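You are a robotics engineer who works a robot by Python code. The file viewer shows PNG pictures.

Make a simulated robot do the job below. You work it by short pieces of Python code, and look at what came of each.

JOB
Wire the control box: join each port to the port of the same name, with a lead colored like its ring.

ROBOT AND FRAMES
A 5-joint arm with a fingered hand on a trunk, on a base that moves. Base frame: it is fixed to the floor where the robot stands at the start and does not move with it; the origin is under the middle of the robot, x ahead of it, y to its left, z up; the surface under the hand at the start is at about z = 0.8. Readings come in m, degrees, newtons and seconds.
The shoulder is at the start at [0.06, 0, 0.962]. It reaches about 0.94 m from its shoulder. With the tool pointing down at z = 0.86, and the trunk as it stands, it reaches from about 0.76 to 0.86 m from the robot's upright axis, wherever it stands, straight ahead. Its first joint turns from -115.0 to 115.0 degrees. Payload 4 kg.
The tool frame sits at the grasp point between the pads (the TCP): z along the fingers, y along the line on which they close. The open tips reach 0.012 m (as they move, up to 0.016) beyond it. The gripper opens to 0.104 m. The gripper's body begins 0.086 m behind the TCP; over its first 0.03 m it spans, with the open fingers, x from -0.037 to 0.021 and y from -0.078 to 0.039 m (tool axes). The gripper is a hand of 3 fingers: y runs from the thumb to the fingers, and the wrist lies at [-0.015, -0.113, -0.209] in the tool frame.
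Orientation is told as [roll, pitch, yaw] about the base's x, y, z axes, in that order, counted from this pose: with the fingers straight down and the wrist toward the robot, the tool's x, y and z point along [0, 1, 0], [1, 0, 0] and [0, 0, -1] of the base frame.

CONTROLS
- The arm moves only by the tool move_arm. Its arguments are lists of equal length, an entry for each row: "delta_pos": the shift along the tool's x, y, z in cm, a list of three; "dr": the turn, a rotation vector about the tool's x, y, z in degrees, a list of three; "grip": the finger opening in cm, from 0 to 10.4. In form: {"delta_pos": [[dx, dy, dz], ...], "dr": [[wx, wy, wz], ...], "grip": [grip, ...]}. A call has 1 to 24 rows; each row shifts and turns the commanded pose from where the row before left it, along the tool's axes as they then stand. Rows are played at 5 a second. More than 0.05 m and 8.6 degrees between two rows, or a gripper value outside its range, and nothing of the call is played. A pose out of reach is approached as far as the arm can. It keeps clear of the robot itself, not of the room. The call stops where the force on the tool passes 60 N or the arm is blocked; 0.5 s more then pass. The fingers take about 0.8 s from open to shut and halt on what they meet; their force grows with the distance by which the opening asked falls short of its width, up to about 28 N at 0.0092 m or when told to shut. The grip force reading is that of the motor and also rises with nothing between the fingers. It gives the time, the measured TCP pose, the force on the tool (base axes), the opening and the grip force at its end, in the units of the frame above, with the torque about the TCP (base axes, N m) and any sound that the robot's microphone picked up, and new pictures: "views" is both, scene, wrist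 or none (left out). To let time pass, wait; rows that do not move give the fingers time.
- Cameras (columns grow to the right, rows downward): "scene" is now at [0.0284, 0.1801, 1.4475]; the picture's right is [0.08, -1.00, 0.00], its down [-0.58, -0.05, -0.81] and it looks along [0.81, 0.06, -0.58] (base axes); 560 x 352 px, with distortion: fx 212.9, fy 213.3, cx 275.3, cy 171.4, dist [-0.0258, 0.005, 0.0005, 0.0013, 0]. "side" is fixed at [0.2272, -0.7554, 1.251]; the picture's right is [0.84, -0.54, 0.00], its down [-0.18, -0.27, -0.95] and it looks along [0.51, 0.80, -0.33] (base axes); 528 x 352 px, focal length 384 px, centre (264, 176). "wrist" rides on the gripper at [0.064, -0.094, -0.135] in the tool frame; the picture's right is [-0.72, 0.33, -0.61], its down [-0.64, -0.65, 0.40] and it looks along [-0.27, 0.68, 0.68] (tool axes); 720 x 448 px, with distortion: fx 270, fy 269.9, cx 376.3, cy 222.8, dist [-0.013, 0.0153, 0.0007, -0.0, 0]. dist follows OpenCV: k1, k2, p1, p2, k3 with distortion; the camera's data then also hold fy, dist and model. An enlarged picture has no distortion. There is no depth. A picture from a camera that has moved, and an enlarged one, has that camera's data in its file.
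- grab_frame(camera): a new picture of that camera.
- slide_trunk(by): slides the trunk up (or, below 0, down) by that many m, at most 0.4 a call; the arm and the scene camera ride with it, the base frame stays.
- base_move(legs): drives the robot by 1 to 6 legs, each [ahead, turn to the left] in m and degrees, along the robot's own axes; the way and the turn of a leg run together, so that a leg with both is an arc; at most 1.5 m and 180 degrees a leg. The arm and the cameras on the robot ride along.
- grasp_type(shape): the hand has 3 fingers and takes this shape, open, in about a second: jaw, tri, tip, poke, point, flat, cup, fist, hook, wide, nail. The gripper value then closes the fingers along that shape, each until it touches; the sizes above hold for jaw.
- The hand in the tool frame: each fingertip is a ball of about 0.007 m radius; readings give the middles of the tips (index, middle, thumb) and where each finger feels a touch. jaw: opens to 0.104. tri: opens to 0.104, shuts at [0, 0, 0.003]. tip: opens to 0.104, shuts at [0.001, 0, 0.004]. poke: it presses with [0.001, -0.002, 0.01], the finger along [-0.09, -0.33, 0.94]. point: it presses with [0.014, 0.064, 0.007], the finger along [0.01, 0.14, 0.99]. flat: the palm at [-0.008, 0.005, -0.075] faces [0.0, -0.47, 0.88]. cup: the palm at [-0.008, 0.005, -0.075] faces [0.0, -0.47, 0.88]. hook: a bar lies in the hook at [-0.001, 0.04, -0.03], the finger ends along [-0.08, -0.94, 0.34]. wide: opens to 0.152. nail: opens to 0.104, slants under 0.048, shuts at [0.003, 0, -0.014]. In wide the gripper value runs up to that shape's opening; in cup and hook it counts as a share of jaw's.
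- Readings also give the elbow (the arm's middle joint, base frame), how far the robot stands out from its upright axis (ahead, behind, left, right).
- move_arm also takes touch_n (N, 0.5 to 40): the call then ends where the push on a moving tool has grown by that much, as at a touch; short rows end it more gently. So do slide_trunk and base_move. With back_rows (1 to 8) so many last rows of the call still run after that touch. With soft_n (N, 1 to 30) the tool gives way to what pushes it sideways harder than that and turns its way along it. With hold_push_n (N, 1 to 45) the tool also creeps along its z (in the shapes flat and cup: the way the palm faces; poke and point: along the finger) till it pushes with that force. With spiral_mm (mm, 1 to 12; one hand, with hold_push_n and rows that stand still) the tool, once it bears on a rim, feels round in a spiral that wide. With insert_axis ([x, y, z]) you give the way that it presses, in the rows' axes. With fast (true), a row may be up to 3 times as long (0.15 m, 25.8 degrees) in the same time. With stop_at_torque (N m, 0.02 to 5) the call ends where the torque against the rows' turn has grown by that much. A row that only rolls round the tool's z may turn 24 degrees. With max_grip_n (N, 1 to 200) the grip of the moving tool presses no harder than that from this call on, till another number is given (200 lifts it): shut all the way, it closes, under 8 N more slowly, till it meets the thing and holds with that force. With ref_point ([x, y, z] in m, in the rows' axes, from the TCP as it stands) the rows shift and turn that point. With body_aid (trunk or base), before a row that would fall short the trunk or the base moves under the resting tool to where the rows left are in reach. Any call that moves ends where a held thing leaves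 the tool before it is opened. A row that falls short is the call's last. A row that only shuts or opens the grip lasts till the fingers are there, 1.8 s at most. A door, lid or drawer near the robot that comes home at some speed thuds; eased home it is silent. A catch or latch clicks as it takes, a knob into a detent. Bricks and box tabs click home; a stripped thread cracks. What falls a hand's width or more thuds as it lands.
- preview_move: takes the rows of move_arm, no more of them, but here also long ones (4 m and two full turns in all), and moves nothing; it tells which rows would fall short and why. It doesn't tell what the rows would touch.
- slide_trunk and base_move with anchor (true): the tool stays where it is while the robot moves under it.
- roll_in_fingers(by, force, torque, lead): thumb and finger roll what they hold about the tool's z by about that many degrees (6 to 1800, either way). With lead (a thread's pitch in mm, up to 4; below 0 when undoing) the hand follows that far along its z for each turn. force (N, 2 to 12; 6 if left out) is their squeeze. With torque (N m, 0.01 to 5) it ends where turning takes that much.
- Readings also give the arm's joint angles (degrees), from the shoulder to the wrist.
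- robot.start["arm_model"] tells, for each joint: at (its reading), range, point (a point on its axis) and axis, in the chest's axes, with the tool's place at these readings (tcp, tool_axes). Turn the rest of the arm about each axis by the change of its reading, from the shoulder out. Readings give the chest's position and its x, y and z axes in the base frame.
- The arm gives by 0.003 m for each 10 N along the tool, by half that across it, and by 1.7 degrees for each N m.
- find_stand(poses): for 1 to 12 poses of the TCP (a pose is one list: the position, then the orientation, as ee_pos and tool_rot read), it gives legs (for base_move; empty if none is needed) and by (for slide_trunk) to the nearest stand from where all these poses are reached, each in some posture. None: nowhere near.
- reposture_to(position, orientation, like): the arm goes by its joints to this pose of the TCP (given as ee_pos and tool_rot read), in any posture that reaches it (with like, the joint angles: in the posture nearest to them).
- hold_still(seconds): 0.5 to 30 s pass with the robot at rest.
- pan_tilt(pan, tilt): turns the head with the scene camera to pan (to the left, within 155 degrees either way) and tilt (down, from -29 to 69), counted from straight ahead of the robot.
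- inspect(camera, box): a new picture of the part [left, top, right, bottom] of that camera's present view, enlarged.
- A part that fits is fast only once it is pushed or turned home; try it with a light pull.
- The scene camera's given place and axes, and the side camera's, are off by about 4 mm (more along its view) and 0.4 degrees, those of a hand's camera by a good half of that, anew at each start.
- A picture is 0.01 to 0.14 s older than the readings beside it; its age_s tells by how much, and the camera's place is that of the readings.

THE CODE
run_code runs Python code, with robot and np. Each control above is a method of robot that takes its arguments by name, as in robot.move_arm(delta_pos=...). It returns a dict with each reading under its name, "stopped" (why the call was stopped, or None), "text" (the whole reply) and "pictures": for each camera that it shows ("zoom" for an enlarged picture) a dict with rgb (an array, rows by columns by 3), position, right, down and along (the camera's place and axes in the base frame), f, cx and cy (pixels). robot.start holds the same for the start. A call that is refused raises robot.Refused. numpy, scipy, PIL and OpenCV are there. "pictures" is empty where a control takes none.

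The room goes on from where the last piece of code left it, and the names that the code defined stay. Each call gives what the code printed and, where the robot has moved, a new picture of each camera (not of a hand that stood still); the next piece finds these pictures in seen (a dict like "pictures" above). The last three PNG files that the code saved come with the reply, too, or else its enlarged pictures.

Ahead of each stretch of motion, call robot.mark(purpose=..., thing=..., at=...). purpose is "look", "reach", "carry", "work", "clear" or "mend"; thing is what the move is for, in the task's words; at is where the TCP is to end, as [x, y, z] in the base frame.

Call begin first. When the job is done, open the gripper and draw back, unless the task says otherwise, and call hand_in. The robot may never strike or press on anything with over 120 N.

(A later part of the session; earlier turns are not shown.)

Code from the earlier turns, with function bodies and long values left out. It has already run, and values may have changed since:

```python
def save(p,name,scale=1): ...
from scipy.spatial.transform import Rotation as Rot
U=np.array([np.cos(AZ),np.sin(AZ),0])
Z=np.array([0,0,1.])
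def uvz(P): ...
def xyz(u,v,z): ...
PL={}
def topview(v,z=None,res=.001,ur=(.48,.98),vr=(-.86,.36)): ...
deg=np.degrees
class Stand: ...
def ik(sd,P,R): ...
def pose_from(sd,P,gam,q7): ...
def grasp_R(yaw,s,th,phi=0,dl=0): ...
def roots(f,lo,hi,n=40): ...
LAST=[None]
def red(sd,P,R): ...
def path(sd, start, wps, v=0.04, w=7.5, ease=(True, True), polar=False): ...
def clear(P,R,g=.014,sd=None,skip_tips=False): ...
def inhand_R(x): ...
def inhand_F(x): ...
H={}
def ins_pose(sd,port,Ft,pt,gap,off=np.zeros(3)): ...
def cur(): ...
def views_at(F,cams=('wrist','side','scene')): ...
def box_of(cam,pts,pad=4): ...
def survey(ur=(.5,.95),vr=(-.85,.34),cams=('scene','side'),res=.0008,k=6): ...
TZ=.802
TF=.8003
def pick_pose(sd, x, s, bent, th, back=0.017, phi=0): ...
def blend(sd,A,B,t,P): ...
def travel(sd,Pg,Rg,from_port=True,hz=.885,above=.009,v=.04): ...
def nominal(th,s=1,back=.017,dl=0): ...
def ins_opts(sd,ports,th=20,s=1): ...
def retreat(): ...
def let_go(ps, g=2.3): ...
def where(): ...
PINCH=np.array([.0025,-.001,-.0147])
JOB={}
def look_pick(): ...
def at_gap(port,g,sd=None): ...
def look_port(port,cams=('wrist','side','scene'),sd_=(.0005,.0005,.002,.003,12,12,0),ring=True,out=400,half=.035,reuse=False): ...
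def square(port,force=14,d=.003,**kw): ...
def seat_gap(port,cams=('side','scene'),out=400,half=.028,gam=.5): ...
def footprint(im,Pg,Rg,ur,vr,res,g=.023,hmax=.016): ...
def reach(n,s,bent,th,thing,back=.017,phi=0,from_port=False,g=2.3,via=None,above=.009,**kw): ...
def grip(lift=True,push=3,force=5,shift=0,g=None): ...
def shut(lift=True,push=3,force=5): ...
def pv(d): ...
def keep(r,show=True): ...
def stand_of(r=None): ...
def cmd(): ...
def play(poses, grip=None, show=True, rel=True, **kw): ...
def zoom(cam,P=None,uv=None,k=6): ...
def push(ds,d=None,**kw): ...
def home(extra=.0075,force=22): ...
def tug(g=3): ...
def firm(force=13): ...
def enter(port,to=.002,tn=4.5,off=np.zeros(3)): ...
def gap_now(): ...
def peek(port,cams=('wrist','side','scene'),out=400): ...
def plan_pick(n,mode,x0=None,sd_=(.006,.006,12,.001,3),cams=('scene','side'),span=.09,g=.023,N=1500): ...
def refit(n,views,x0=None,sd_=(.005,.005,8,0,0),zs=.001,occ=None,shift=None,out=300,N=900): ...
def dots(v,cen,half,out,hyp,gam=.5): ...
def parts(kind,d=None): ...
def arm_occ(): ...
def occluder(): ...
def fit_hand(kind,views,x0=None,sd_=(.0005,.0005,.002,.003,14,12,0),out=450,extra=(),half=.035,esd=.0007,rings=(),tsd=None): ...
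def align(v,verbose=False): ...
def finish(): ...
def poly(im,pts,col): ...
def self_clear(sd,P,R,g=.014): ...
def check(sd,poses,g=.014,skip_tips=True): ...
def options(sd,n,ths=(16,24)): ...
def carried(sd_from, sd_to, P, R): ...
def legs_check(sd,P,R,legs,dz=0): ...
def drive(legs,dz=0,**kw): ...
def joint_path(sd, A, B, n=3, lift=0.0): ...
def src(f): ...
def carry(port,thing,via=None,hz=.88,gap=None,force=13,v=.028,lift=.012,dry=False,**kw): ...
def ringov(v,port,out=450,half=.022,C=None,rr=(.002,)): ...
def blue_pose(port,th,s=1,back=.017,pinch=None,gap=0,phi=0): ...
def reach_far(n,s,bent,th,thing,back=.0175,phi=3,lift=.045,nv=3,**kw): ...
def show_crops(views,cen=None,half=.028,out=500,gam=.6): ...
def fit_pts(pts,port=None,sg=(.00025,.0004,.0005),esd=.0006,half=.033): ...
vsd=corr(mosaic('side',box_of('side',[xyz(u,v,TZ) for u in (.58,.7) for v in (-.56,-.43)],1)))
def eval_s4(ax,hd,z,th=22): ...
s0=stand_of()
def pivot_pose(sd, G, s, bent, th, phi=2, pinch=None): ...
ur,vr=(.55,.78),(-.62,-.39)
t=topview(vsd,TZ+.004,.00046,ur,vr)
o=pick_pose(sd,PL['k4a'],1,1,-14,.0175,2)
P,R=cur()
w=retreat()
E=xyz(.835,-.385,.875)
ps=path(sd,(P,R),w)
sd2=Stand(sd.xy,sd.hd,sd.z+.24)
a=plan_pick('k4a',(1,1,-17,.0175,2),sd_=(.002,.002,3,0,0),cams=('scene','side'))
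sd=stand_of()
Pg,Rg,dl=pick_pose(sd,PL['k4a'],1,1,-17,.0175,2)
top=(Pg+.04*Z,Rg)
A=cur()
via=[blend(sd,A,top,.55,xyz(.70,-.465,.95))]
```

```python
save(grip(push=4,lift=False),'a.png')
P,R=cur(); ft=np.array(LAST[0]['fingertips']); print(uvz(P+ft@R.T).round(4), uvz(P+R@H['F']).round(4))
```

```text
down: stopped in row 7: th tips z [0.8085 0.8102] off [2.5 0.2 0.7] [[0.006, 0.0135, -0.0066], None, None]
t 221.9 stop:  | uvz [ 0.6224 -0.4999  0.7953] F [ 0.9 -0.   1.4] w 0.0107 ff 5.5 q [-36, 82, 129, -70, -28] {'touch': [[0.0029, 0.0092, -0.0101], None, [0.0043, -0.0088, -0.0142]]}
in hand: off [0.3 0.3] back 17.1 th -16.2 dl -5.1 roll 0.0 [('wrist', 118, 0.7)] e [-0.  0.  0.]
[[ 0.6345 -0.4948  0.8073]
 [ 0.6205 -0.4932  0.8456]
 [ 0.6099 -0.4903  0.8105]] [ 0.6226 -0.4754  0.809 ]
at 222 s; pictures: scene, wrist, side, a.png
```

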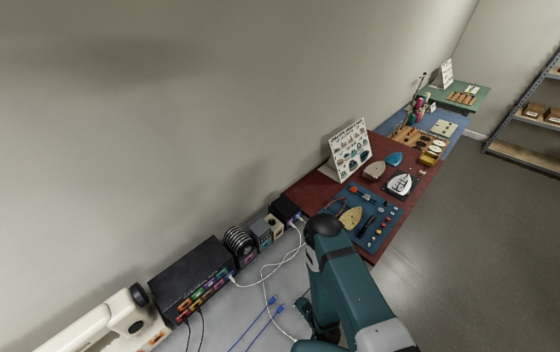

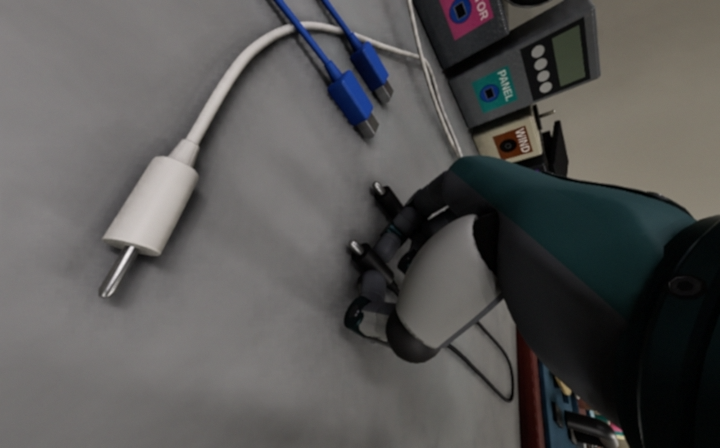

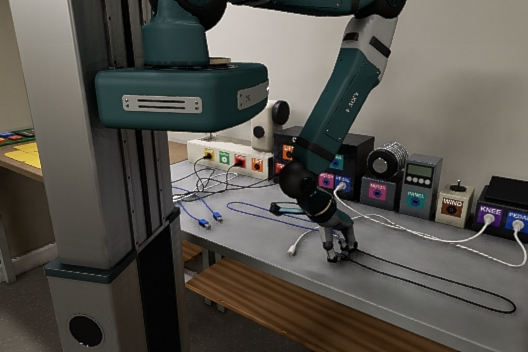

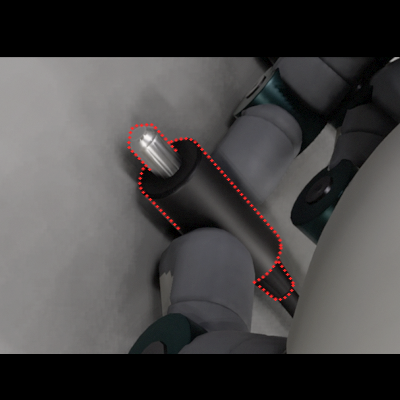

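```python
def pivot(th0,th1,s=1,bent=1,dz=.0005,move=np.zeros(3),phi=2,force=4,n=None,g=.008):
    sd=stand_of(); P,R=cur(); G=P+R@PINCH; K=[pivot_pose(sd,G+dz*Z*min(1,3*t)+move*t,s,bent,th0+(th1-th0)*t,phi)[:2] for t in np.linspace(0,1,40)]
    Rs=Rot.from_matrix([k[1] for k in K]); c=np.r_[0,np.cumsum(deg((Rs[:-1].inv()*Rs[1:]).magnitude()))]; n=int(np.ceil(c[-1]/7.))+1
    wt=np.ones(n); wt[0]=wt[-1]=.5; ts=np.interp(np.cumsum(wt)/wt.sum()*c[-1],c,np.linspace(0,1,40))
    ps=[pivot_pose(sd,G+dz*Z*min(1,3*t)+move*t,s,bent,th0+(th1-th0)*t,phi)[:2] for t in ts]; mg,cl=check(sd,ps,g); assert mg>1 and cl>.001
    return play(ps,0,max_grip_n=force)
robot.mark(purpose='carry',thing='black lead to the device WIND port',at=ins_pose(stand_of(),'dWIND',*nominal(18,1),.022)[0].round(3).tolist())
r=pivot(-17,33,move=-.003*U); print(r['fingertips'])
H['x'][:3]=0; H['x'][4]=20; H['x'][5]=0
P,R=cur(); JOB['views']=views_at(P+R@PINCH); JOB['port']=None
save(fit_hand('k',JOB['views'],sd_=(.0005,.0005,.002,.003,14,12,0),out=400),'a.png')
```

```text
rows 13 margin 18 clear (0.0055, 'table', 'middle3') at row 12 body 0.042 end q [-30.  93. 127. -85.  49.]
t 224.9 stop:  | uvz [ 0.6254 -0.4921  0.7953] F [ 0.9 -0.   0.3] w 0.0079 ff 2.8 q [-30, 93, 126, -86, 49] {'touch': [[0.0029, 0.004, -0.014], None, [0.0037, -0.0078, -0.0121]]}
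[[0.0025, 0.01, -0.0145], [-0.009, -0.0037, -0.0536], [0.0032, -0.0139, -0.0147]]
in hand: off [-0.5 -0.7] back 15.9 th 31.5 dl -8.2 roll 0.0 [('wrist', 126, 0.79), ('side', 27, 0.48), ('scene', 99, 0.61)] e [ 0.3 -0.1 -0.6]
at 225 s; pictures: scene, wrist, side, a.png
```

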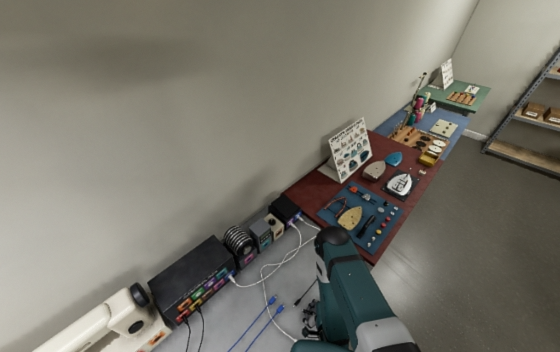

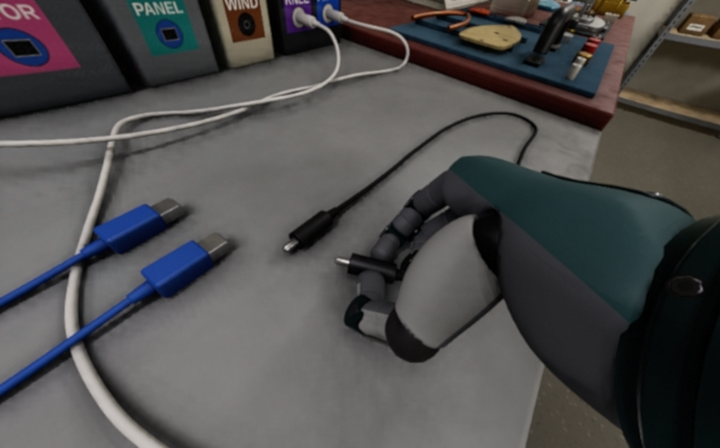

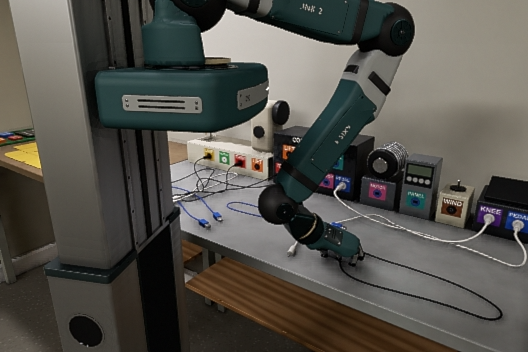

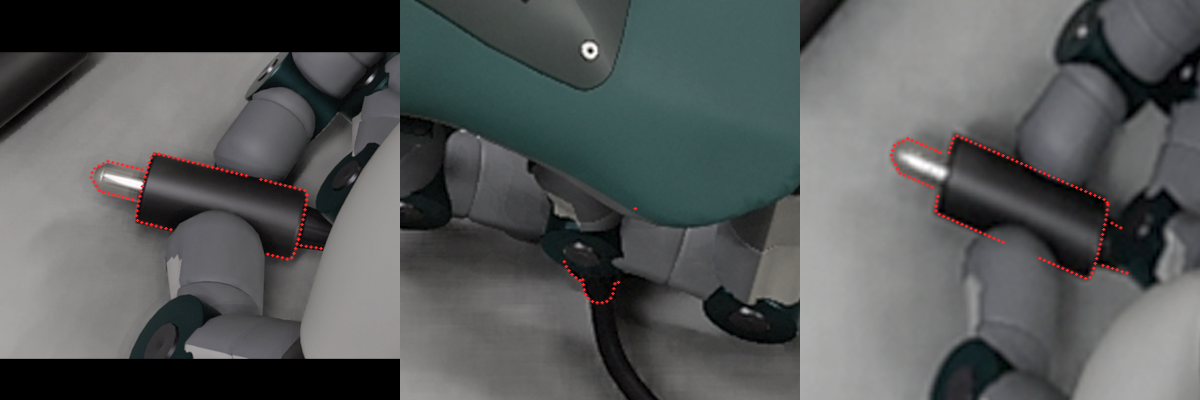

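```python
H['x'][4]=26; H['x'][5]=-3; H['F']=inhand_F(H['x']); H['B']=inhand_R(H['x'])
via=[(xyz(.655,-.51,.85),.2),(xyz(.76,-.59,.872),.65)]
save(carry('dWIND','black lead to the device WIND port',via=via,gap=.021,sd_=(.0005,.0005,.002,.002,8,8,0)),'a.png')
```

```text
seated: margin 75 (0.0109, 'wind', 'thumb4')
rows 16 margin 14 clear (0.016, 'table', 'middle3') at row 0 body 0.038 end q [-34.  78.  75.   4.  74.]
t 228.6 stop:  | uvz [ 0.9038 -0.6469  0.8337] F [0.  0.5 0.2] w 0.0056 ff 5.7 q [-34, 78, 76, 4, 74] {'touch': [[0.0033, 0.0047, -0.0112], None, [0.0029, -0.0087, -0.0121]]}
ring off by mm [ 0.2 -0.2] quality 1.00; in hand: off [-0.3 -2.1] back 17.0 th 22.9 dl -3.9 roll -0.0 [('wrist', 124, 0.76), ('side', 62, 0.68), ('scene', 55, 0.91)] e [ 0.1  0.3 -0.4]
tip-port uvz mm [-11.2   0.8   0.2] face gap 20.7 yaw -0.9 pitch 3.2
at 229 s; pictures: scene, wrist, side, a.png
```

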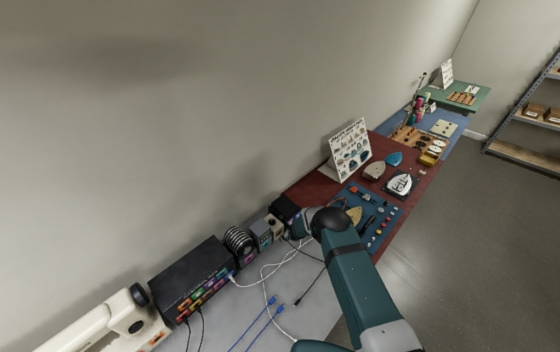

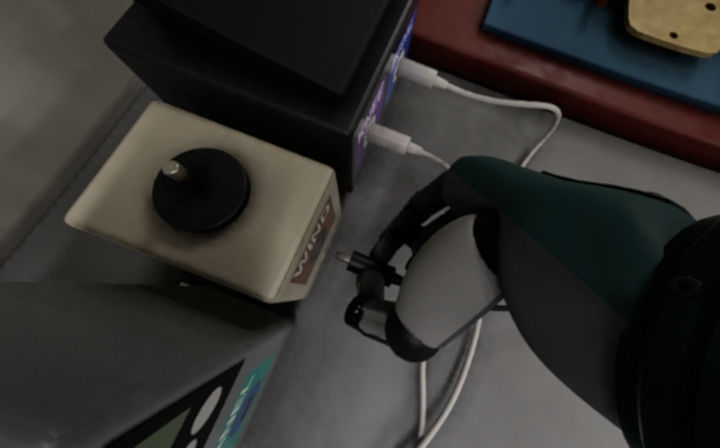

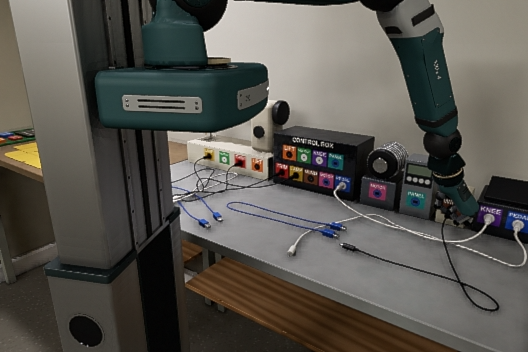

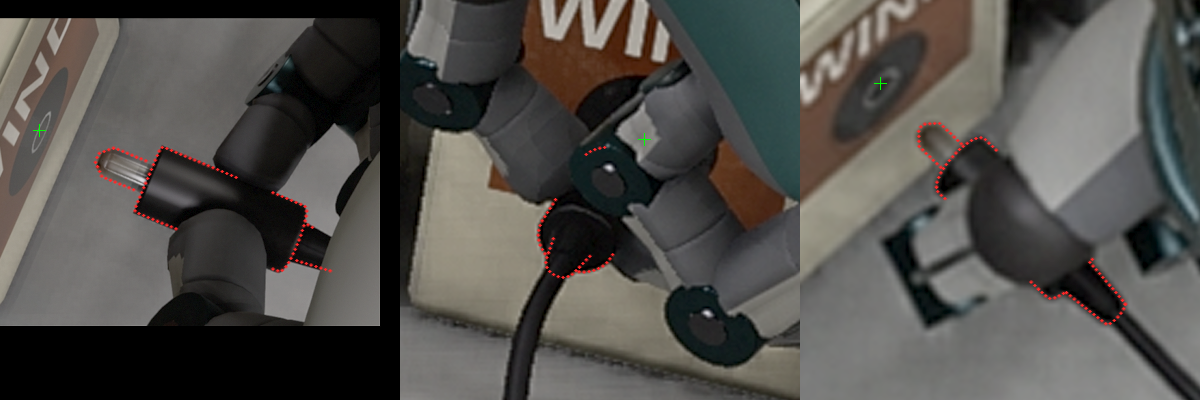

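```python
r=enter('dWIND'); save(peek('dWIND'),'a.png')
```

```text
t 231.1 stop: stopped in row 9: the force on the tool changed by as much as was aske | uvz [ 0.9183 -0.648   0.8342] F [-1.2  0.2 -0.1] w 0.006 ff 12.3 q [-34, 80, 68, 13, 74] {'touch': [[0.004, 0.0038, -0.0109], None, [0.0062, -0.0081, -0.0107]]}
gap by the hand 5.5 mm [[0.0047, 0.0092, -0.014], [-0.0088, -0.0033, -0.059], [0.0025, -0.0131, -0.0152]]
at 231 s; pictures: scene, wrist, side, a.png
```

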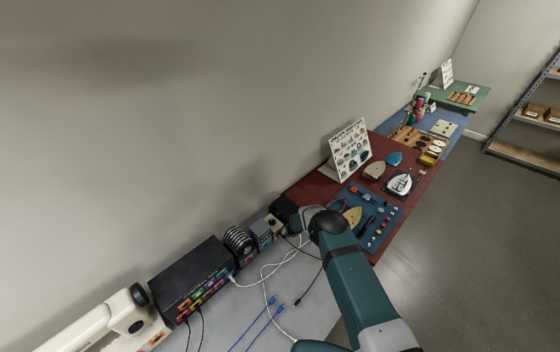

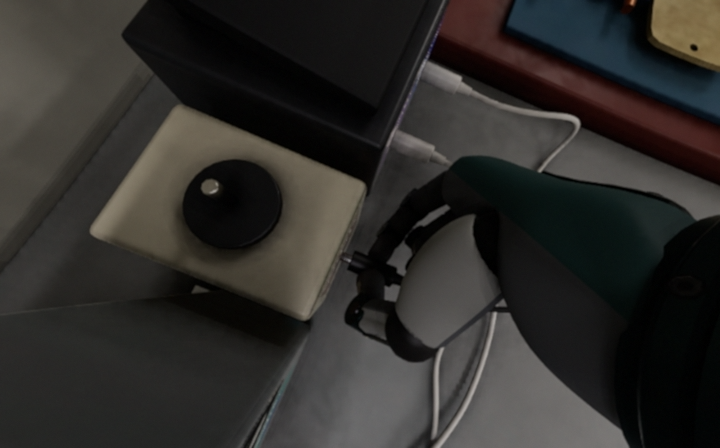

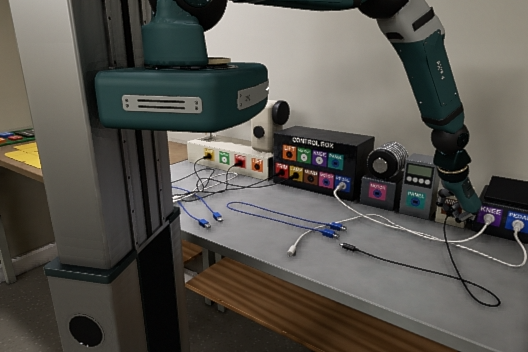

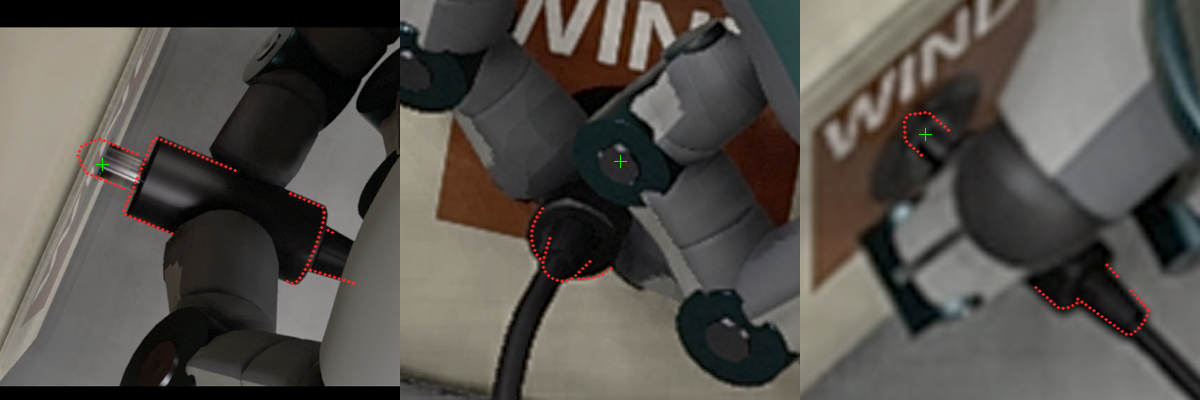

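```python
save(finish(),'a.png')
save(plan_pick('k4b',(1,1,-14,.0175,2),sd_=(.005,.005,10,0,0),cams=('side','scene')),'b.png')
```

```text
t 232.8 stop:  | uvz [ 0.9258 -0.6465  0.8336] F [-11.5   3.8   1.7] w 0.0057 ff 27.0 q [-35, 81, 66, 14, 74] {'touch': [[0.0019, 0.0038, -0.0098], None, [0.0055, -0.0086, -0.0101]], 'heard': 'snap'}
  err mm [-6.   1.6 -0.9] deg [0.11 0.03 0.21]
gap by the hand -2.0 mm [[0.0041, 0.0079, -0.0143], [-0.0088, -0.0033, -0.059], [0.0024, -0.0128, -0.0148]]
pull 1.4 N ff 3.0 None None moved 2.2
k4b [ 0.6706 -0.4769 89.0946  0.802  -0.1613] [('side', 172, 0.91), ('scene', 117, 0.74)] moved [6.  0.3]
k4b s-1 bent-1 [th16 dl-4 mg17 body0.12] [th24 dl3 mg28 body0.12]
at 234 s; pictures: scene, wrist, side, a.png, b.png
```

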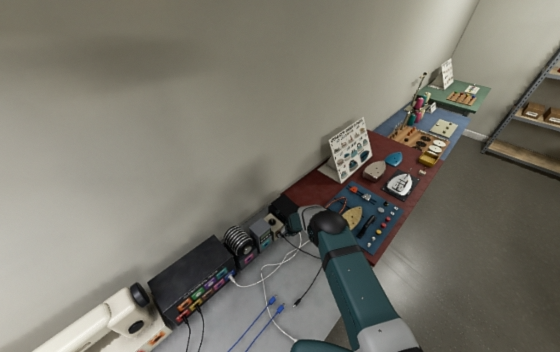

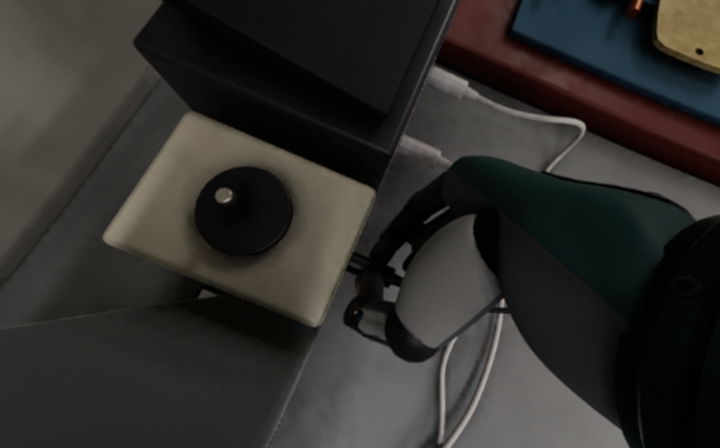

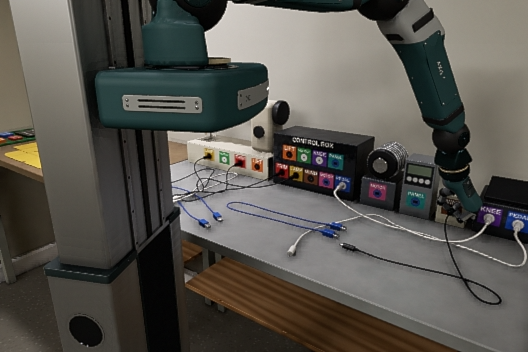

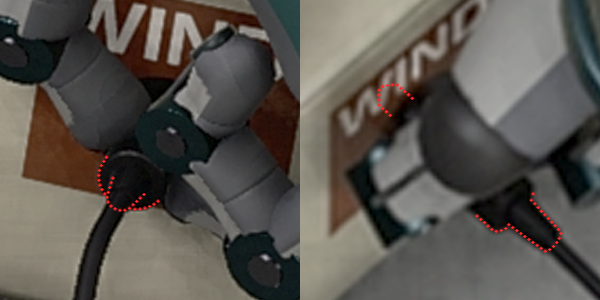

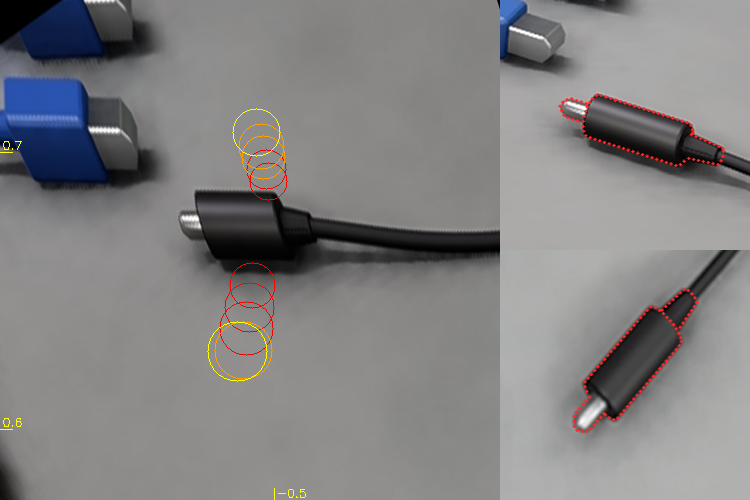

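```python
PL['k4b'][:2]+=[.001,.001]
save(reach_far('k4b',1,1,-15,'other end of the black WIND lead',phi=2,lift=.03,nv=2),'a.png')
```

```text
rows 18 margin 17 clear (0.0082, 'dWIND', 'middle3') at row 0 body 0.040 end q [-40.  77. 125. -60. -25.]
t 238.6 stop:  | uvz [ 0.6706 -0.499   0.8044] F [-0.6  0.3  0. ] w 0.0236 ff 0.0 q [-40, 78, 125, -60, -25] {}
k4b [ 0.6724 -0.4766 88.0152  0.802  -1.549 ] [('wrist', 123, 0.8)] moved [ 0.8 -0.6]
to go mm [ 1.  -1.3 -9.1] dl -5 turn 0.2
at 239 s; pictures: scene, wrist, side, a.png
```

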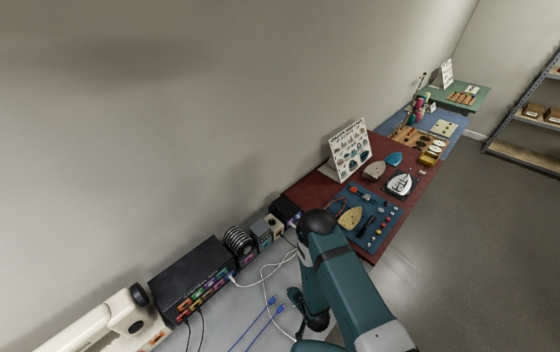

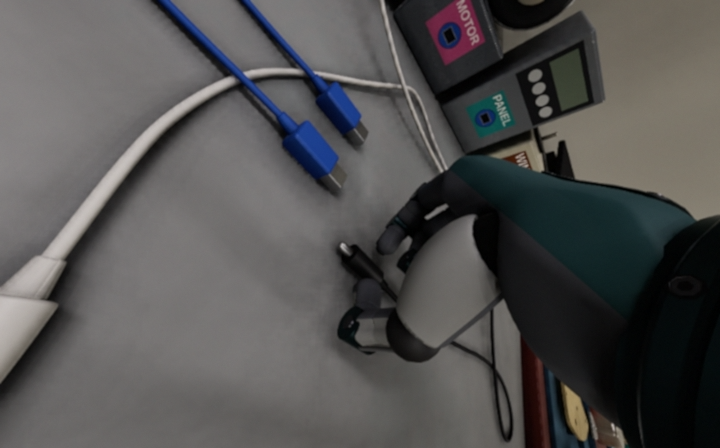

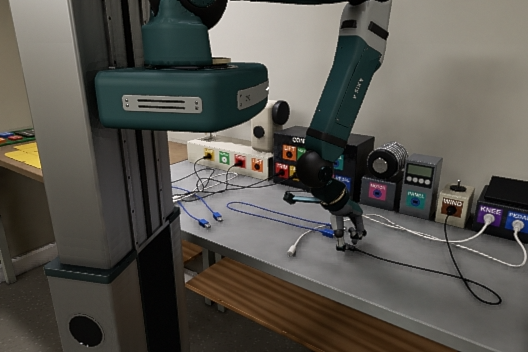

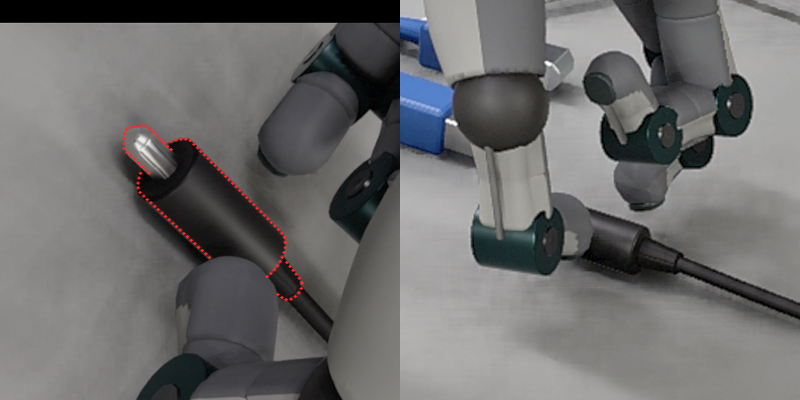

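```python
a=grip(push=4,lift=False)
assert .008<LAST[0]['gripper_width']<.013 and LAST[0]['finger_force']>3
robot.mark(purpose='carry',thing='black lead to the control box WIND port',at=ins_pose(stand_of(),'cWIND',*nominal(20,1),.022)[0].round(3).tolist())
r=pivot(-15,29,move=-.003*U); print(r['fingertips'])
H['x'][:3]=0; H['x'][4]=27; H['x'][5]=-5
P,R=cur(); JOB['views']=views_at(P+R@PINCH,('wrist','scene')); JOB['port']=None
save(np.hstack([a,fit_hand('k',JOB['views'],sd_=(.0005,.0005,.002,.003,10,10,0),out=400)]),'a.png')
```

```text
down: stopped in row 6: th tips z [0.8074 0.8098] off [0.1 0.3 0.6] [[0.006, 0.0148, -0.0075], None, None]
t 242.2 stop:  | uvz [ 0.6713 -0.5002  0.7954] F [-0.5 -1.4  5. ] w 0.0081 ff 5.2 q [-40, 79, 124, -60, -25] {'touch': [[0.0025, 0.0085, -0.0093], None, [0.0027, -0.008, -0.0147]]}
in hand: off [0.1 0.2] back 18.2 th -14.6 dl -4.0 roll 0.0 [('wrist', 119, 0.76)] e [ 0. -0.  0.]
rows 12 margin 23 clear (0.0073, 'table', 'middle3') at row 11 body 0.051 end q [-35.  87. 124. -74.  44.]
t 245.1 stop:  | uvz [ 0.6737 -0.4923  0.7955] F [-0.9  0.   0.7] w 0.008 ff 2.6 q [-35, 87, 124, -74, 44] {'touch': [[0.0022, 0.0045, -0.0129], None, [0.0037, -0.0086, -0.014]]}
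[[0.0031, 0.0098, -0.0143], [-0.0073, -0.0033, -0.0536], [0.0015, -0.0125, -0.015]]
in hand: off [0.4 0.8] back 17.4 th 26.2 dl -9.0 roll 0.0 [('wrist', 119, 0.71), ('scene', 93, 0.58)] e [ 0.5 -0.3  0.2]
at 245 s; pictures: scene, wrist, side, a.png
```

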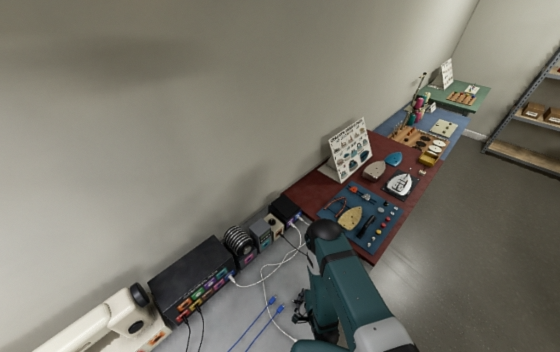

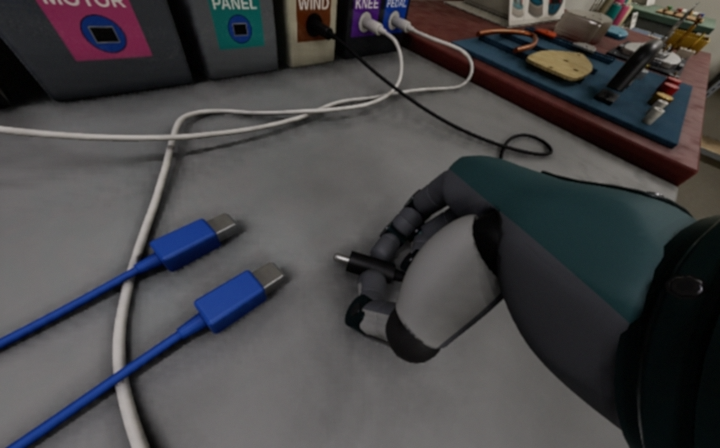

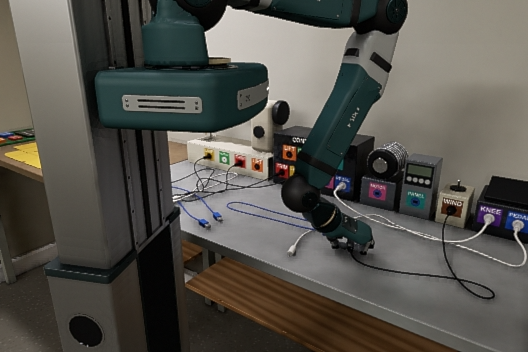

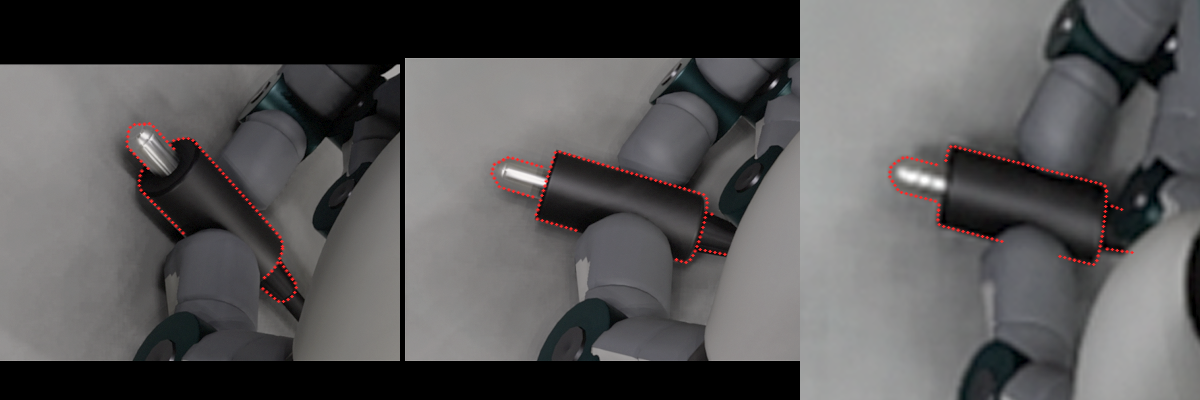

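```python
H['x'][4]=22; H['x'][5]=-4; H['F']=inhand_F(H['x']); H['B']=inhand_R(H['x']); H['e']=np.zeros(3)
sd=stand_of(); P,R=cur(); Bv=at_gap('cWIND',.06); A=(P+.012*Z,R)
ps=path(sd,(P,R),[A,blend(sd,A,Bv,.2,xyz(.705,-.475,.89)),blend(sd,A,Bv,.6,xyz(.77,-.37,.965))],v=.028); check(sd,ps,.008)
r=play(ps,0,max_grip_n=13)
P,R=cur(); JOB['views']=views_at(P+R@PINCH)
save(fit_hand('k',JOB['views'],sd_=(.0005,.0005,.002,.003,10,10,0),out=400),'a.png')
save(robot.inspect(camera='side',box=[264,110,528,286])['pictures']['zoom']['rgb'],'b.png')
```

```text
rows 12 margin 9 clear (0.0176, 'table', 'middle3') at row 0 body 0.002 end q [-58.  46. 136. -29.  88.]
t 247.8 stop:  | uvz [ 0.7692 -0.3703  0.9648] F [-0.2 -0.5 -0.3] w 0.0076 ff 5.6 q [-58, 46, 136, -30, 88] {'touch': [[0.0021, 0.0031, -0.0137], None, [0.0025, -0.0081, -0.0128]]}
in hand: off [-0.6 -1. ] back 16.5 th 19.5 dl -6.5 roll -0.0 [('wrist', 116, 0.84), ('side', 63, 0.54), ('scene', 73, 0.92)] e [ 0.1  0.4 -0.5]
at 248 s; pictures: scene, wrist, side, a.png, b.png
```

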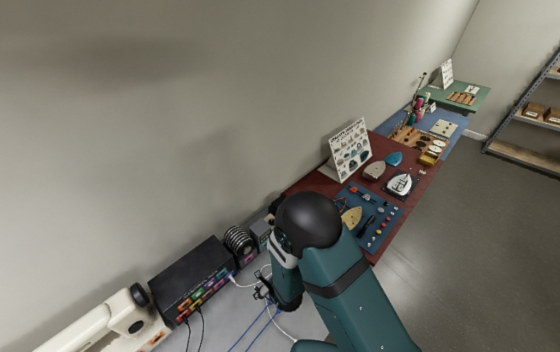

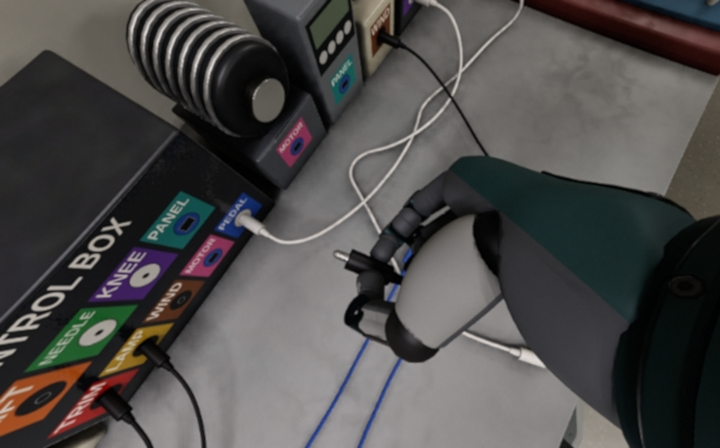

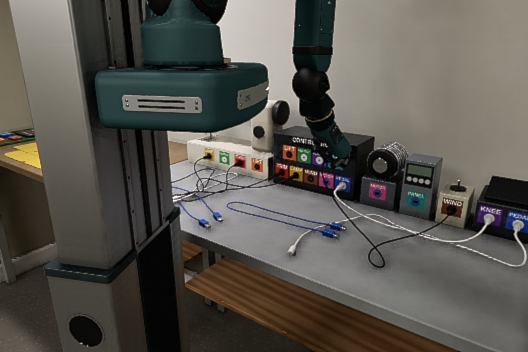

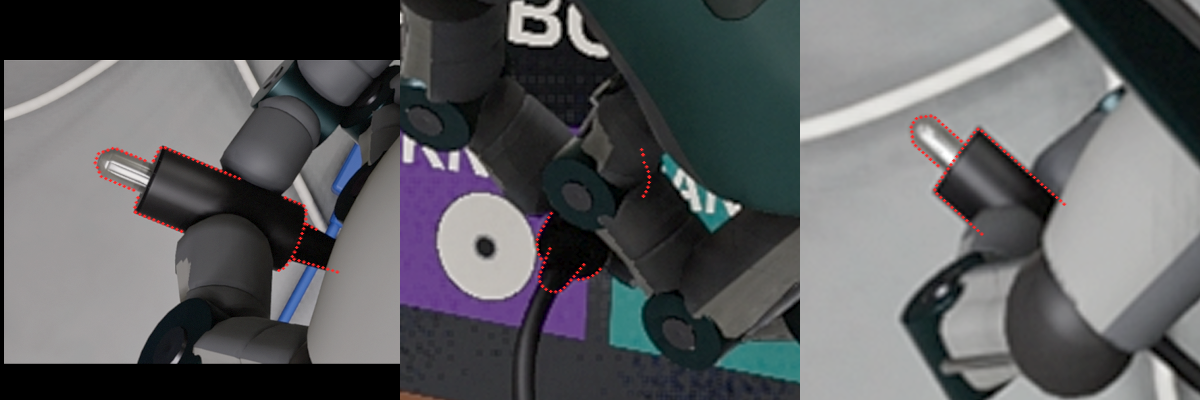

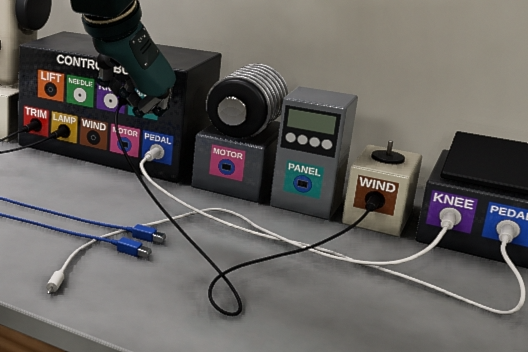

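```python
save(carry('cWIND','black lead to the control box WIND port',via=[xyz(.81,-.28,.925)],lift=0,gap=.021,sd_=(.0005,.0005,.002,.002,8,8,0)),'a.png')
save(robot.inspect(camera='side',box=[264,110,528,286])['pictures']['zoom']['rgb'],'b.png')
```

```text
seated: margin 37 (0.0087, 'cbox', 'thumb4')
rows 12 margin 12 clear (0.0222, 'cbox', 'camera') at row 11 body 0.011 end q [-75.  72.  90.   6. 116.]
Traceback (most recent call last):
  File "code137", line 1, in <module>
    save(carry('cWIND','black lead to the control box WIND port',via=[xyz(.81,-.28,.925)],lift=0,gap=.021,sd_=(.0005,.0005,.002,.002,8,8,0)),'a.png')
         ~~~~~^^^^^^^^^^^^^^^^^^^^^^^^^^^^^^^^^^^^^^^^^^^^^^^^^^^^^^^^^^^^^^^^^^^^^^^^^^^^^^^^^^^^^^^^^^^^^^^^^^^^^^^^^^^^^^^^^^^^^^^^^^^^^^
  File "code97", line 9, in carry
    assert mg>1 and cl>.003
           ^^^^^^^^^^^^^^^^
AssertionError
at 248 s; pictures: none, as the robot has not moved
```

```python
sd=stand_of(); print(self_clear(sd,*cur()))
for via in ([xyz(.81,-.28,.925)],[xyz(.825,-.30,.92)],[xyz(.83,-.29,.905)]):
    ps=carry('cWIND','',via=via,lift=0,gap=.021,dry=True); print([round(self_clear(sd,*p),3) for p in ps])
```

```text
0.007825804021101439
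seated: margin 37 (0.0087, 'cbox', 'thumb4')
rows 12 margin 12 clear (0.0222, 'cbox', 'camera') at row 11 body 0.011 end q [-75.  72.  90.   6. 116.]
[np.float64(0.011), np.float64(0.022), np.float64(0.038), np.float64(0.052), np.float64(0.068), np.float64(0.084), np.float64(0.096), np.float64(0.105), np.float64(0.114), np.float64(0.117), np.float64(0.12), np.float64(0.121)]
seated: margin 37 (0.0087, 'cbox', 'thumb4')
rows 11 margin 12 clear (0.0222, 'cbox', 'camera') at row 10 body 0.015 end q [-75.  72.  90.   6. 116.]
[np.float64(0.015), np.float64(0.032), np.float64(0.049), np.float64(0.066), np.float64(0.082), np.float64(0.094), np.float64(0.105), np.float64(0.113), np.float64(0.117), np.float64(0.12), np.float64(0.121)]
seated: margin 37 (0.0087, 'cbox', 'thumb4')
rows 11 margin 12 clear (0.0222, 'cbox', 'camera') at row 10 body 0.014 end q [-75.  72.  90.   6. 116.]
[np.float64(0.014), np.float64(0.029), np.float64(0.045), np.float64(0.061), np.float64(0.077), np.float64(0.09), np.float64(0.103), np.float64(0.113), np.float64(0.117), np.float64(0.12), np.float64(0.121)]
at 248 s; pictures: none, as the robot has not moved
```

```python
save(carry('cWIND','black lead to the control box WIND port',via=[xyz(.825,-.295,.915)],lift=0,gap=.021,sd_=(.0005,.0005,.002,.002,8,8,0)),'a.png')
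save(robot.inspect(camera='side',box=[264,110,528,286])['pictures']['zoom']['rgb'],'b.png')
```

```text
seated: margin 37 (0.0087, 'cbox', 'thumb4')
rows 11 margin 12 clear (0.0222, 'cbox', 'camera') at row 10 body 0.014 end q [-75.  72.  90.   6. 116.]
t 250.4 stop:  | uvz [ 0.9005 -0.2346  0.8327] F [ 0.6 -0.3  0.3] w 0.0067 ff 5.2 q [-75, 73, 90, 6, 116] {'touch': [[0.0019, 0.0038, -0.0112], None, [0.0034, -0.0081, -0.0131]]}
ring off by mm [0.5 0.1] quality 0.90; in hand: off [-0.5 -1.9] back 16.7 th 19.2 dl -8.8 roll -0.0 [('wrist', 111, 0.81), ('side', 66, 0.45)] e [ 0.5  0.1 -0.9]
tip-port uvz mm [-11.4   1.   -2.1] face gap 20.8 yaw 1.8 pitch 1.5
at 250 s; pictures: scene, wrist, side, a.png, b.png
```

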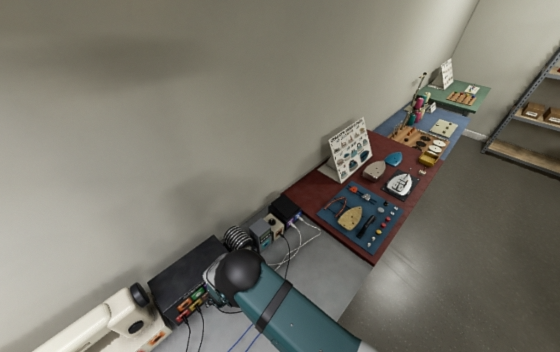

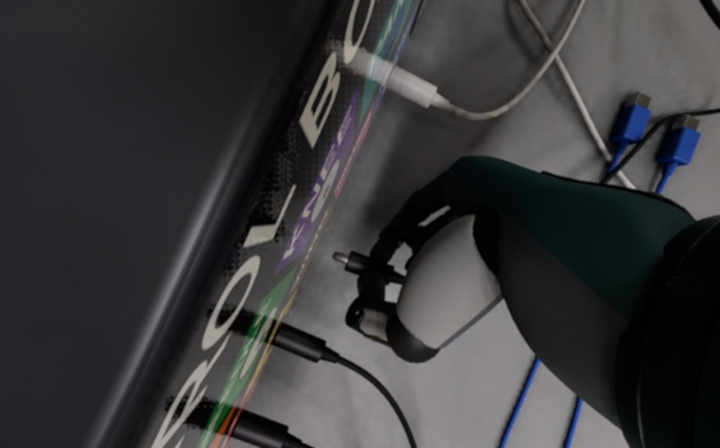

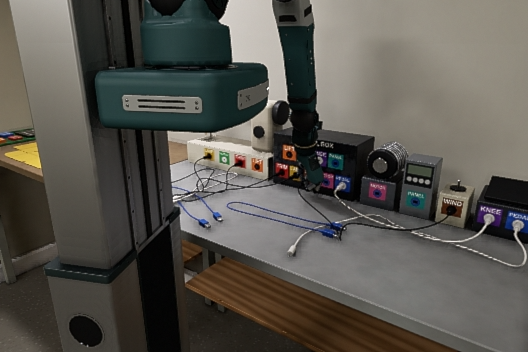

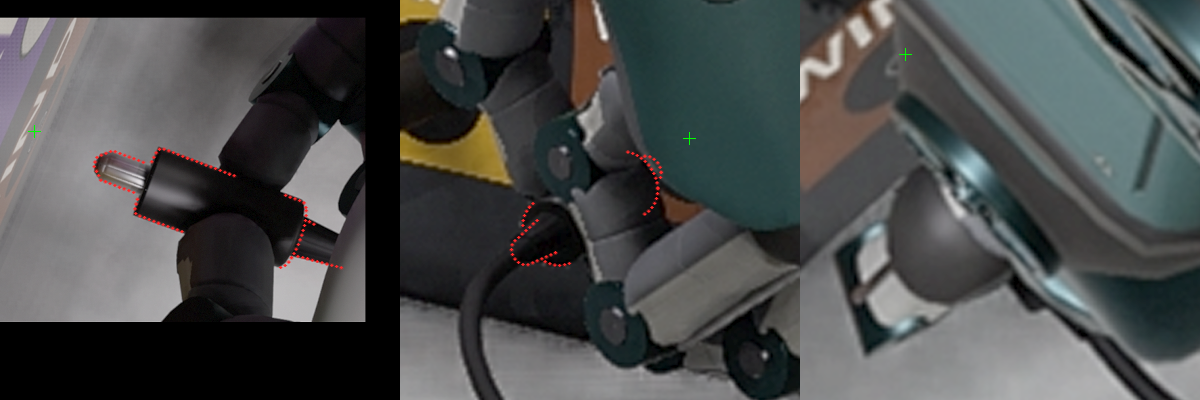

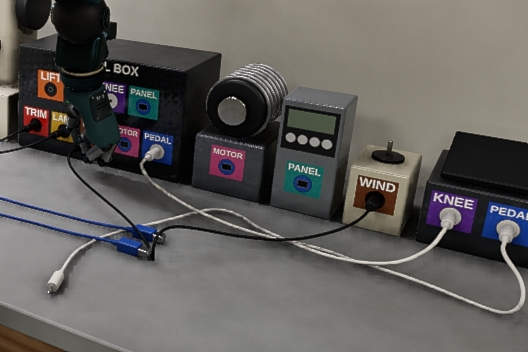

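```python
a=show_crops(JOB['views'][:2],half=.028,out=600,gam=.38); save(a,'a.png')
P,R=cur(); c=JOB['cr'][1]; F=P+R@H['F']+H['e']; p=R@H['B'][:,0]; print([c.proj(F+s*1e-3*p).round() for s in (0,-27.7,-38.2)])
```

```text
[array([362., 268.]), array([222., 360.]), array([167., 396.])]
at 250 s; pictures: a.png
```

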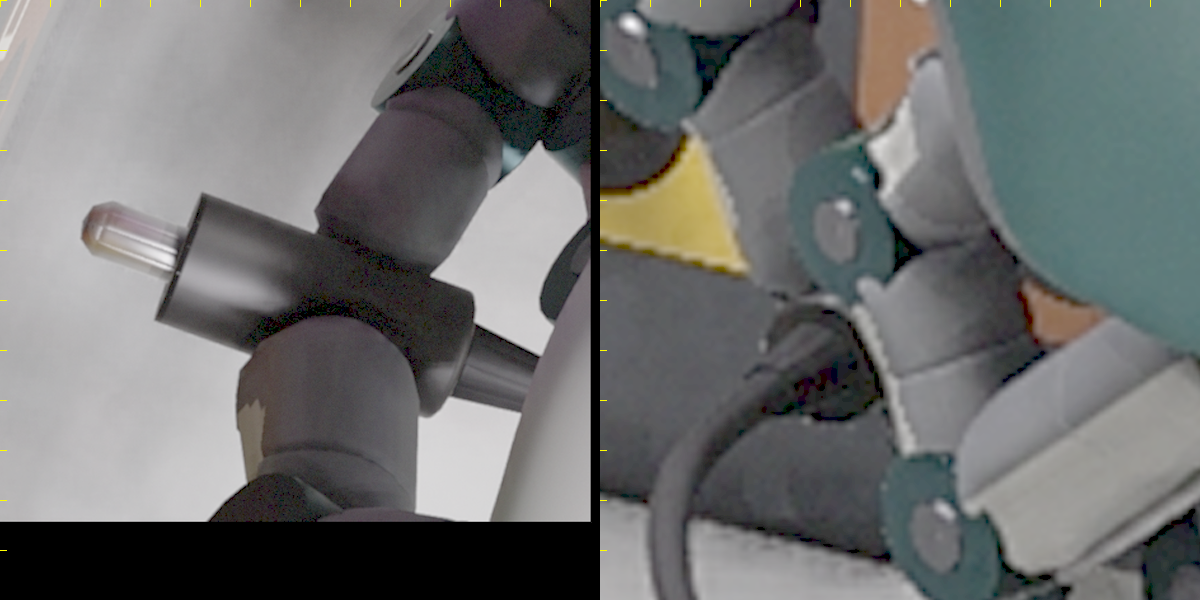

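```python
r=enter('cWIND'); save(peek('cWIND'),'a.png')
```

```text
t 253.0 stop: stopped in row 9: the force on the tool changed by as much as was aske | uvz [ 0.9161 -0.2347  0.8371] F [-1.4  1.1  1.6] w 0.0068 ff 13.2 q [-75, 73, 86, 11, 117] {'touch': [[0.0014, 0.004, -0.0118], None, [0.005, -0.0081, -0.0112]]}
gap by the hand 5.2 mm [[0.0044, 0.0082, -0.0147], [-0.0077, -0.0021, -0.0593], [0.0026, -0.0119, -0.0146]]
at 253 s; pictures: scene, wrist, side, a.png
```

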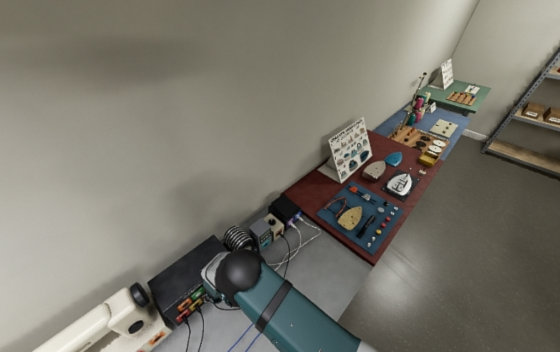

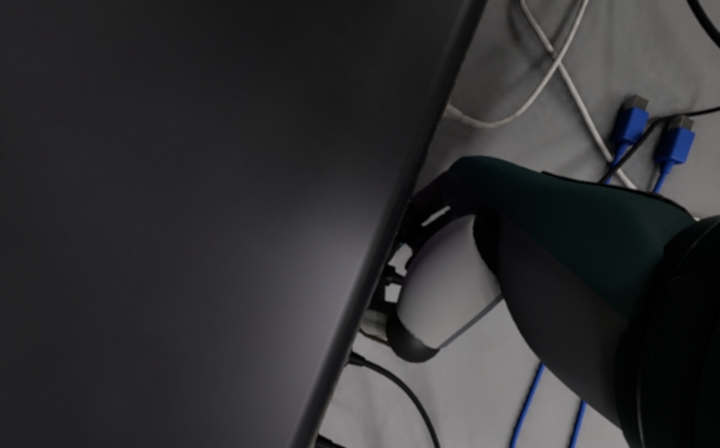

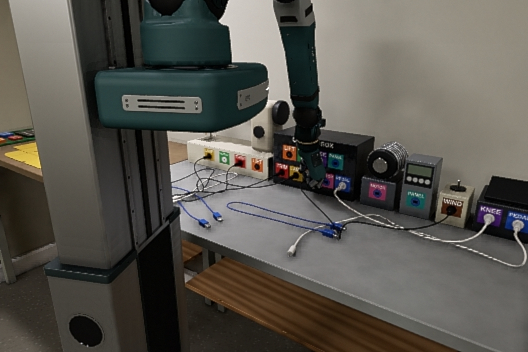

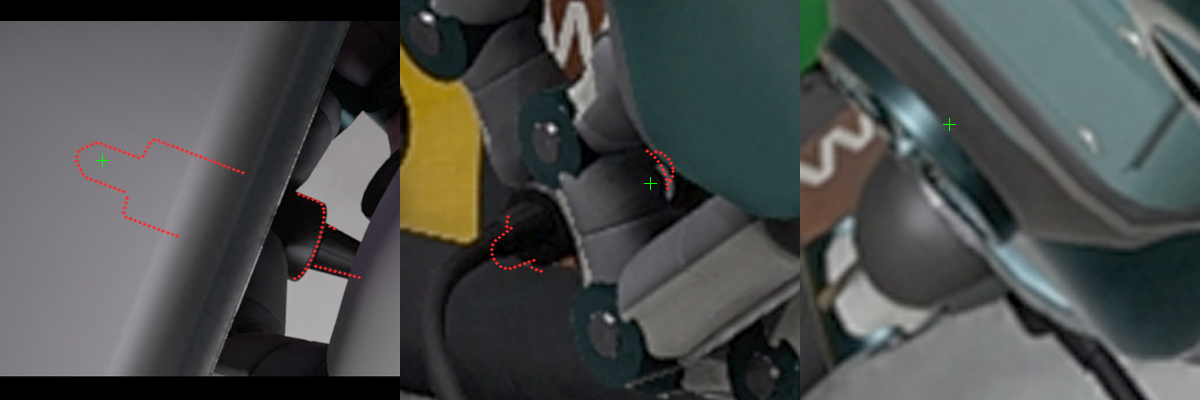

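```python
save(finish(),'a.png')
vs,ims=survey(ur=(.5,.95),vr=(-.7,.34),cams=('side',),res=.0009); save(ims[0],'b.png')
```

```text
t 254.8 stop:  | uvz [ 0.9248 -0.2353  0.8379] F [-11.4   2.2   2.4] w 0.0056 ff 26.3 q [-75, 74, 84, 13, 117] {'touch': [[0.001, 0.0038, -0.0104], None, [0.0036, -0.0078, -0.0105]], 'heard': 'snap'}
  err mm [-4.5 -0.9  1. ] deg [ 0.06 -0.14 -0.05]
gap by the hand -3.5 mm [[0.0031, 0.0091, -0.0139], [-0.0077, -0.0021, -0.0593], [0.002, -0.0124, -0.0147]]
pull 2.4 N ff 2.6 None None moved 2.9
at 256 s; pictures: scene, wrist, side, a.png, b.png
```

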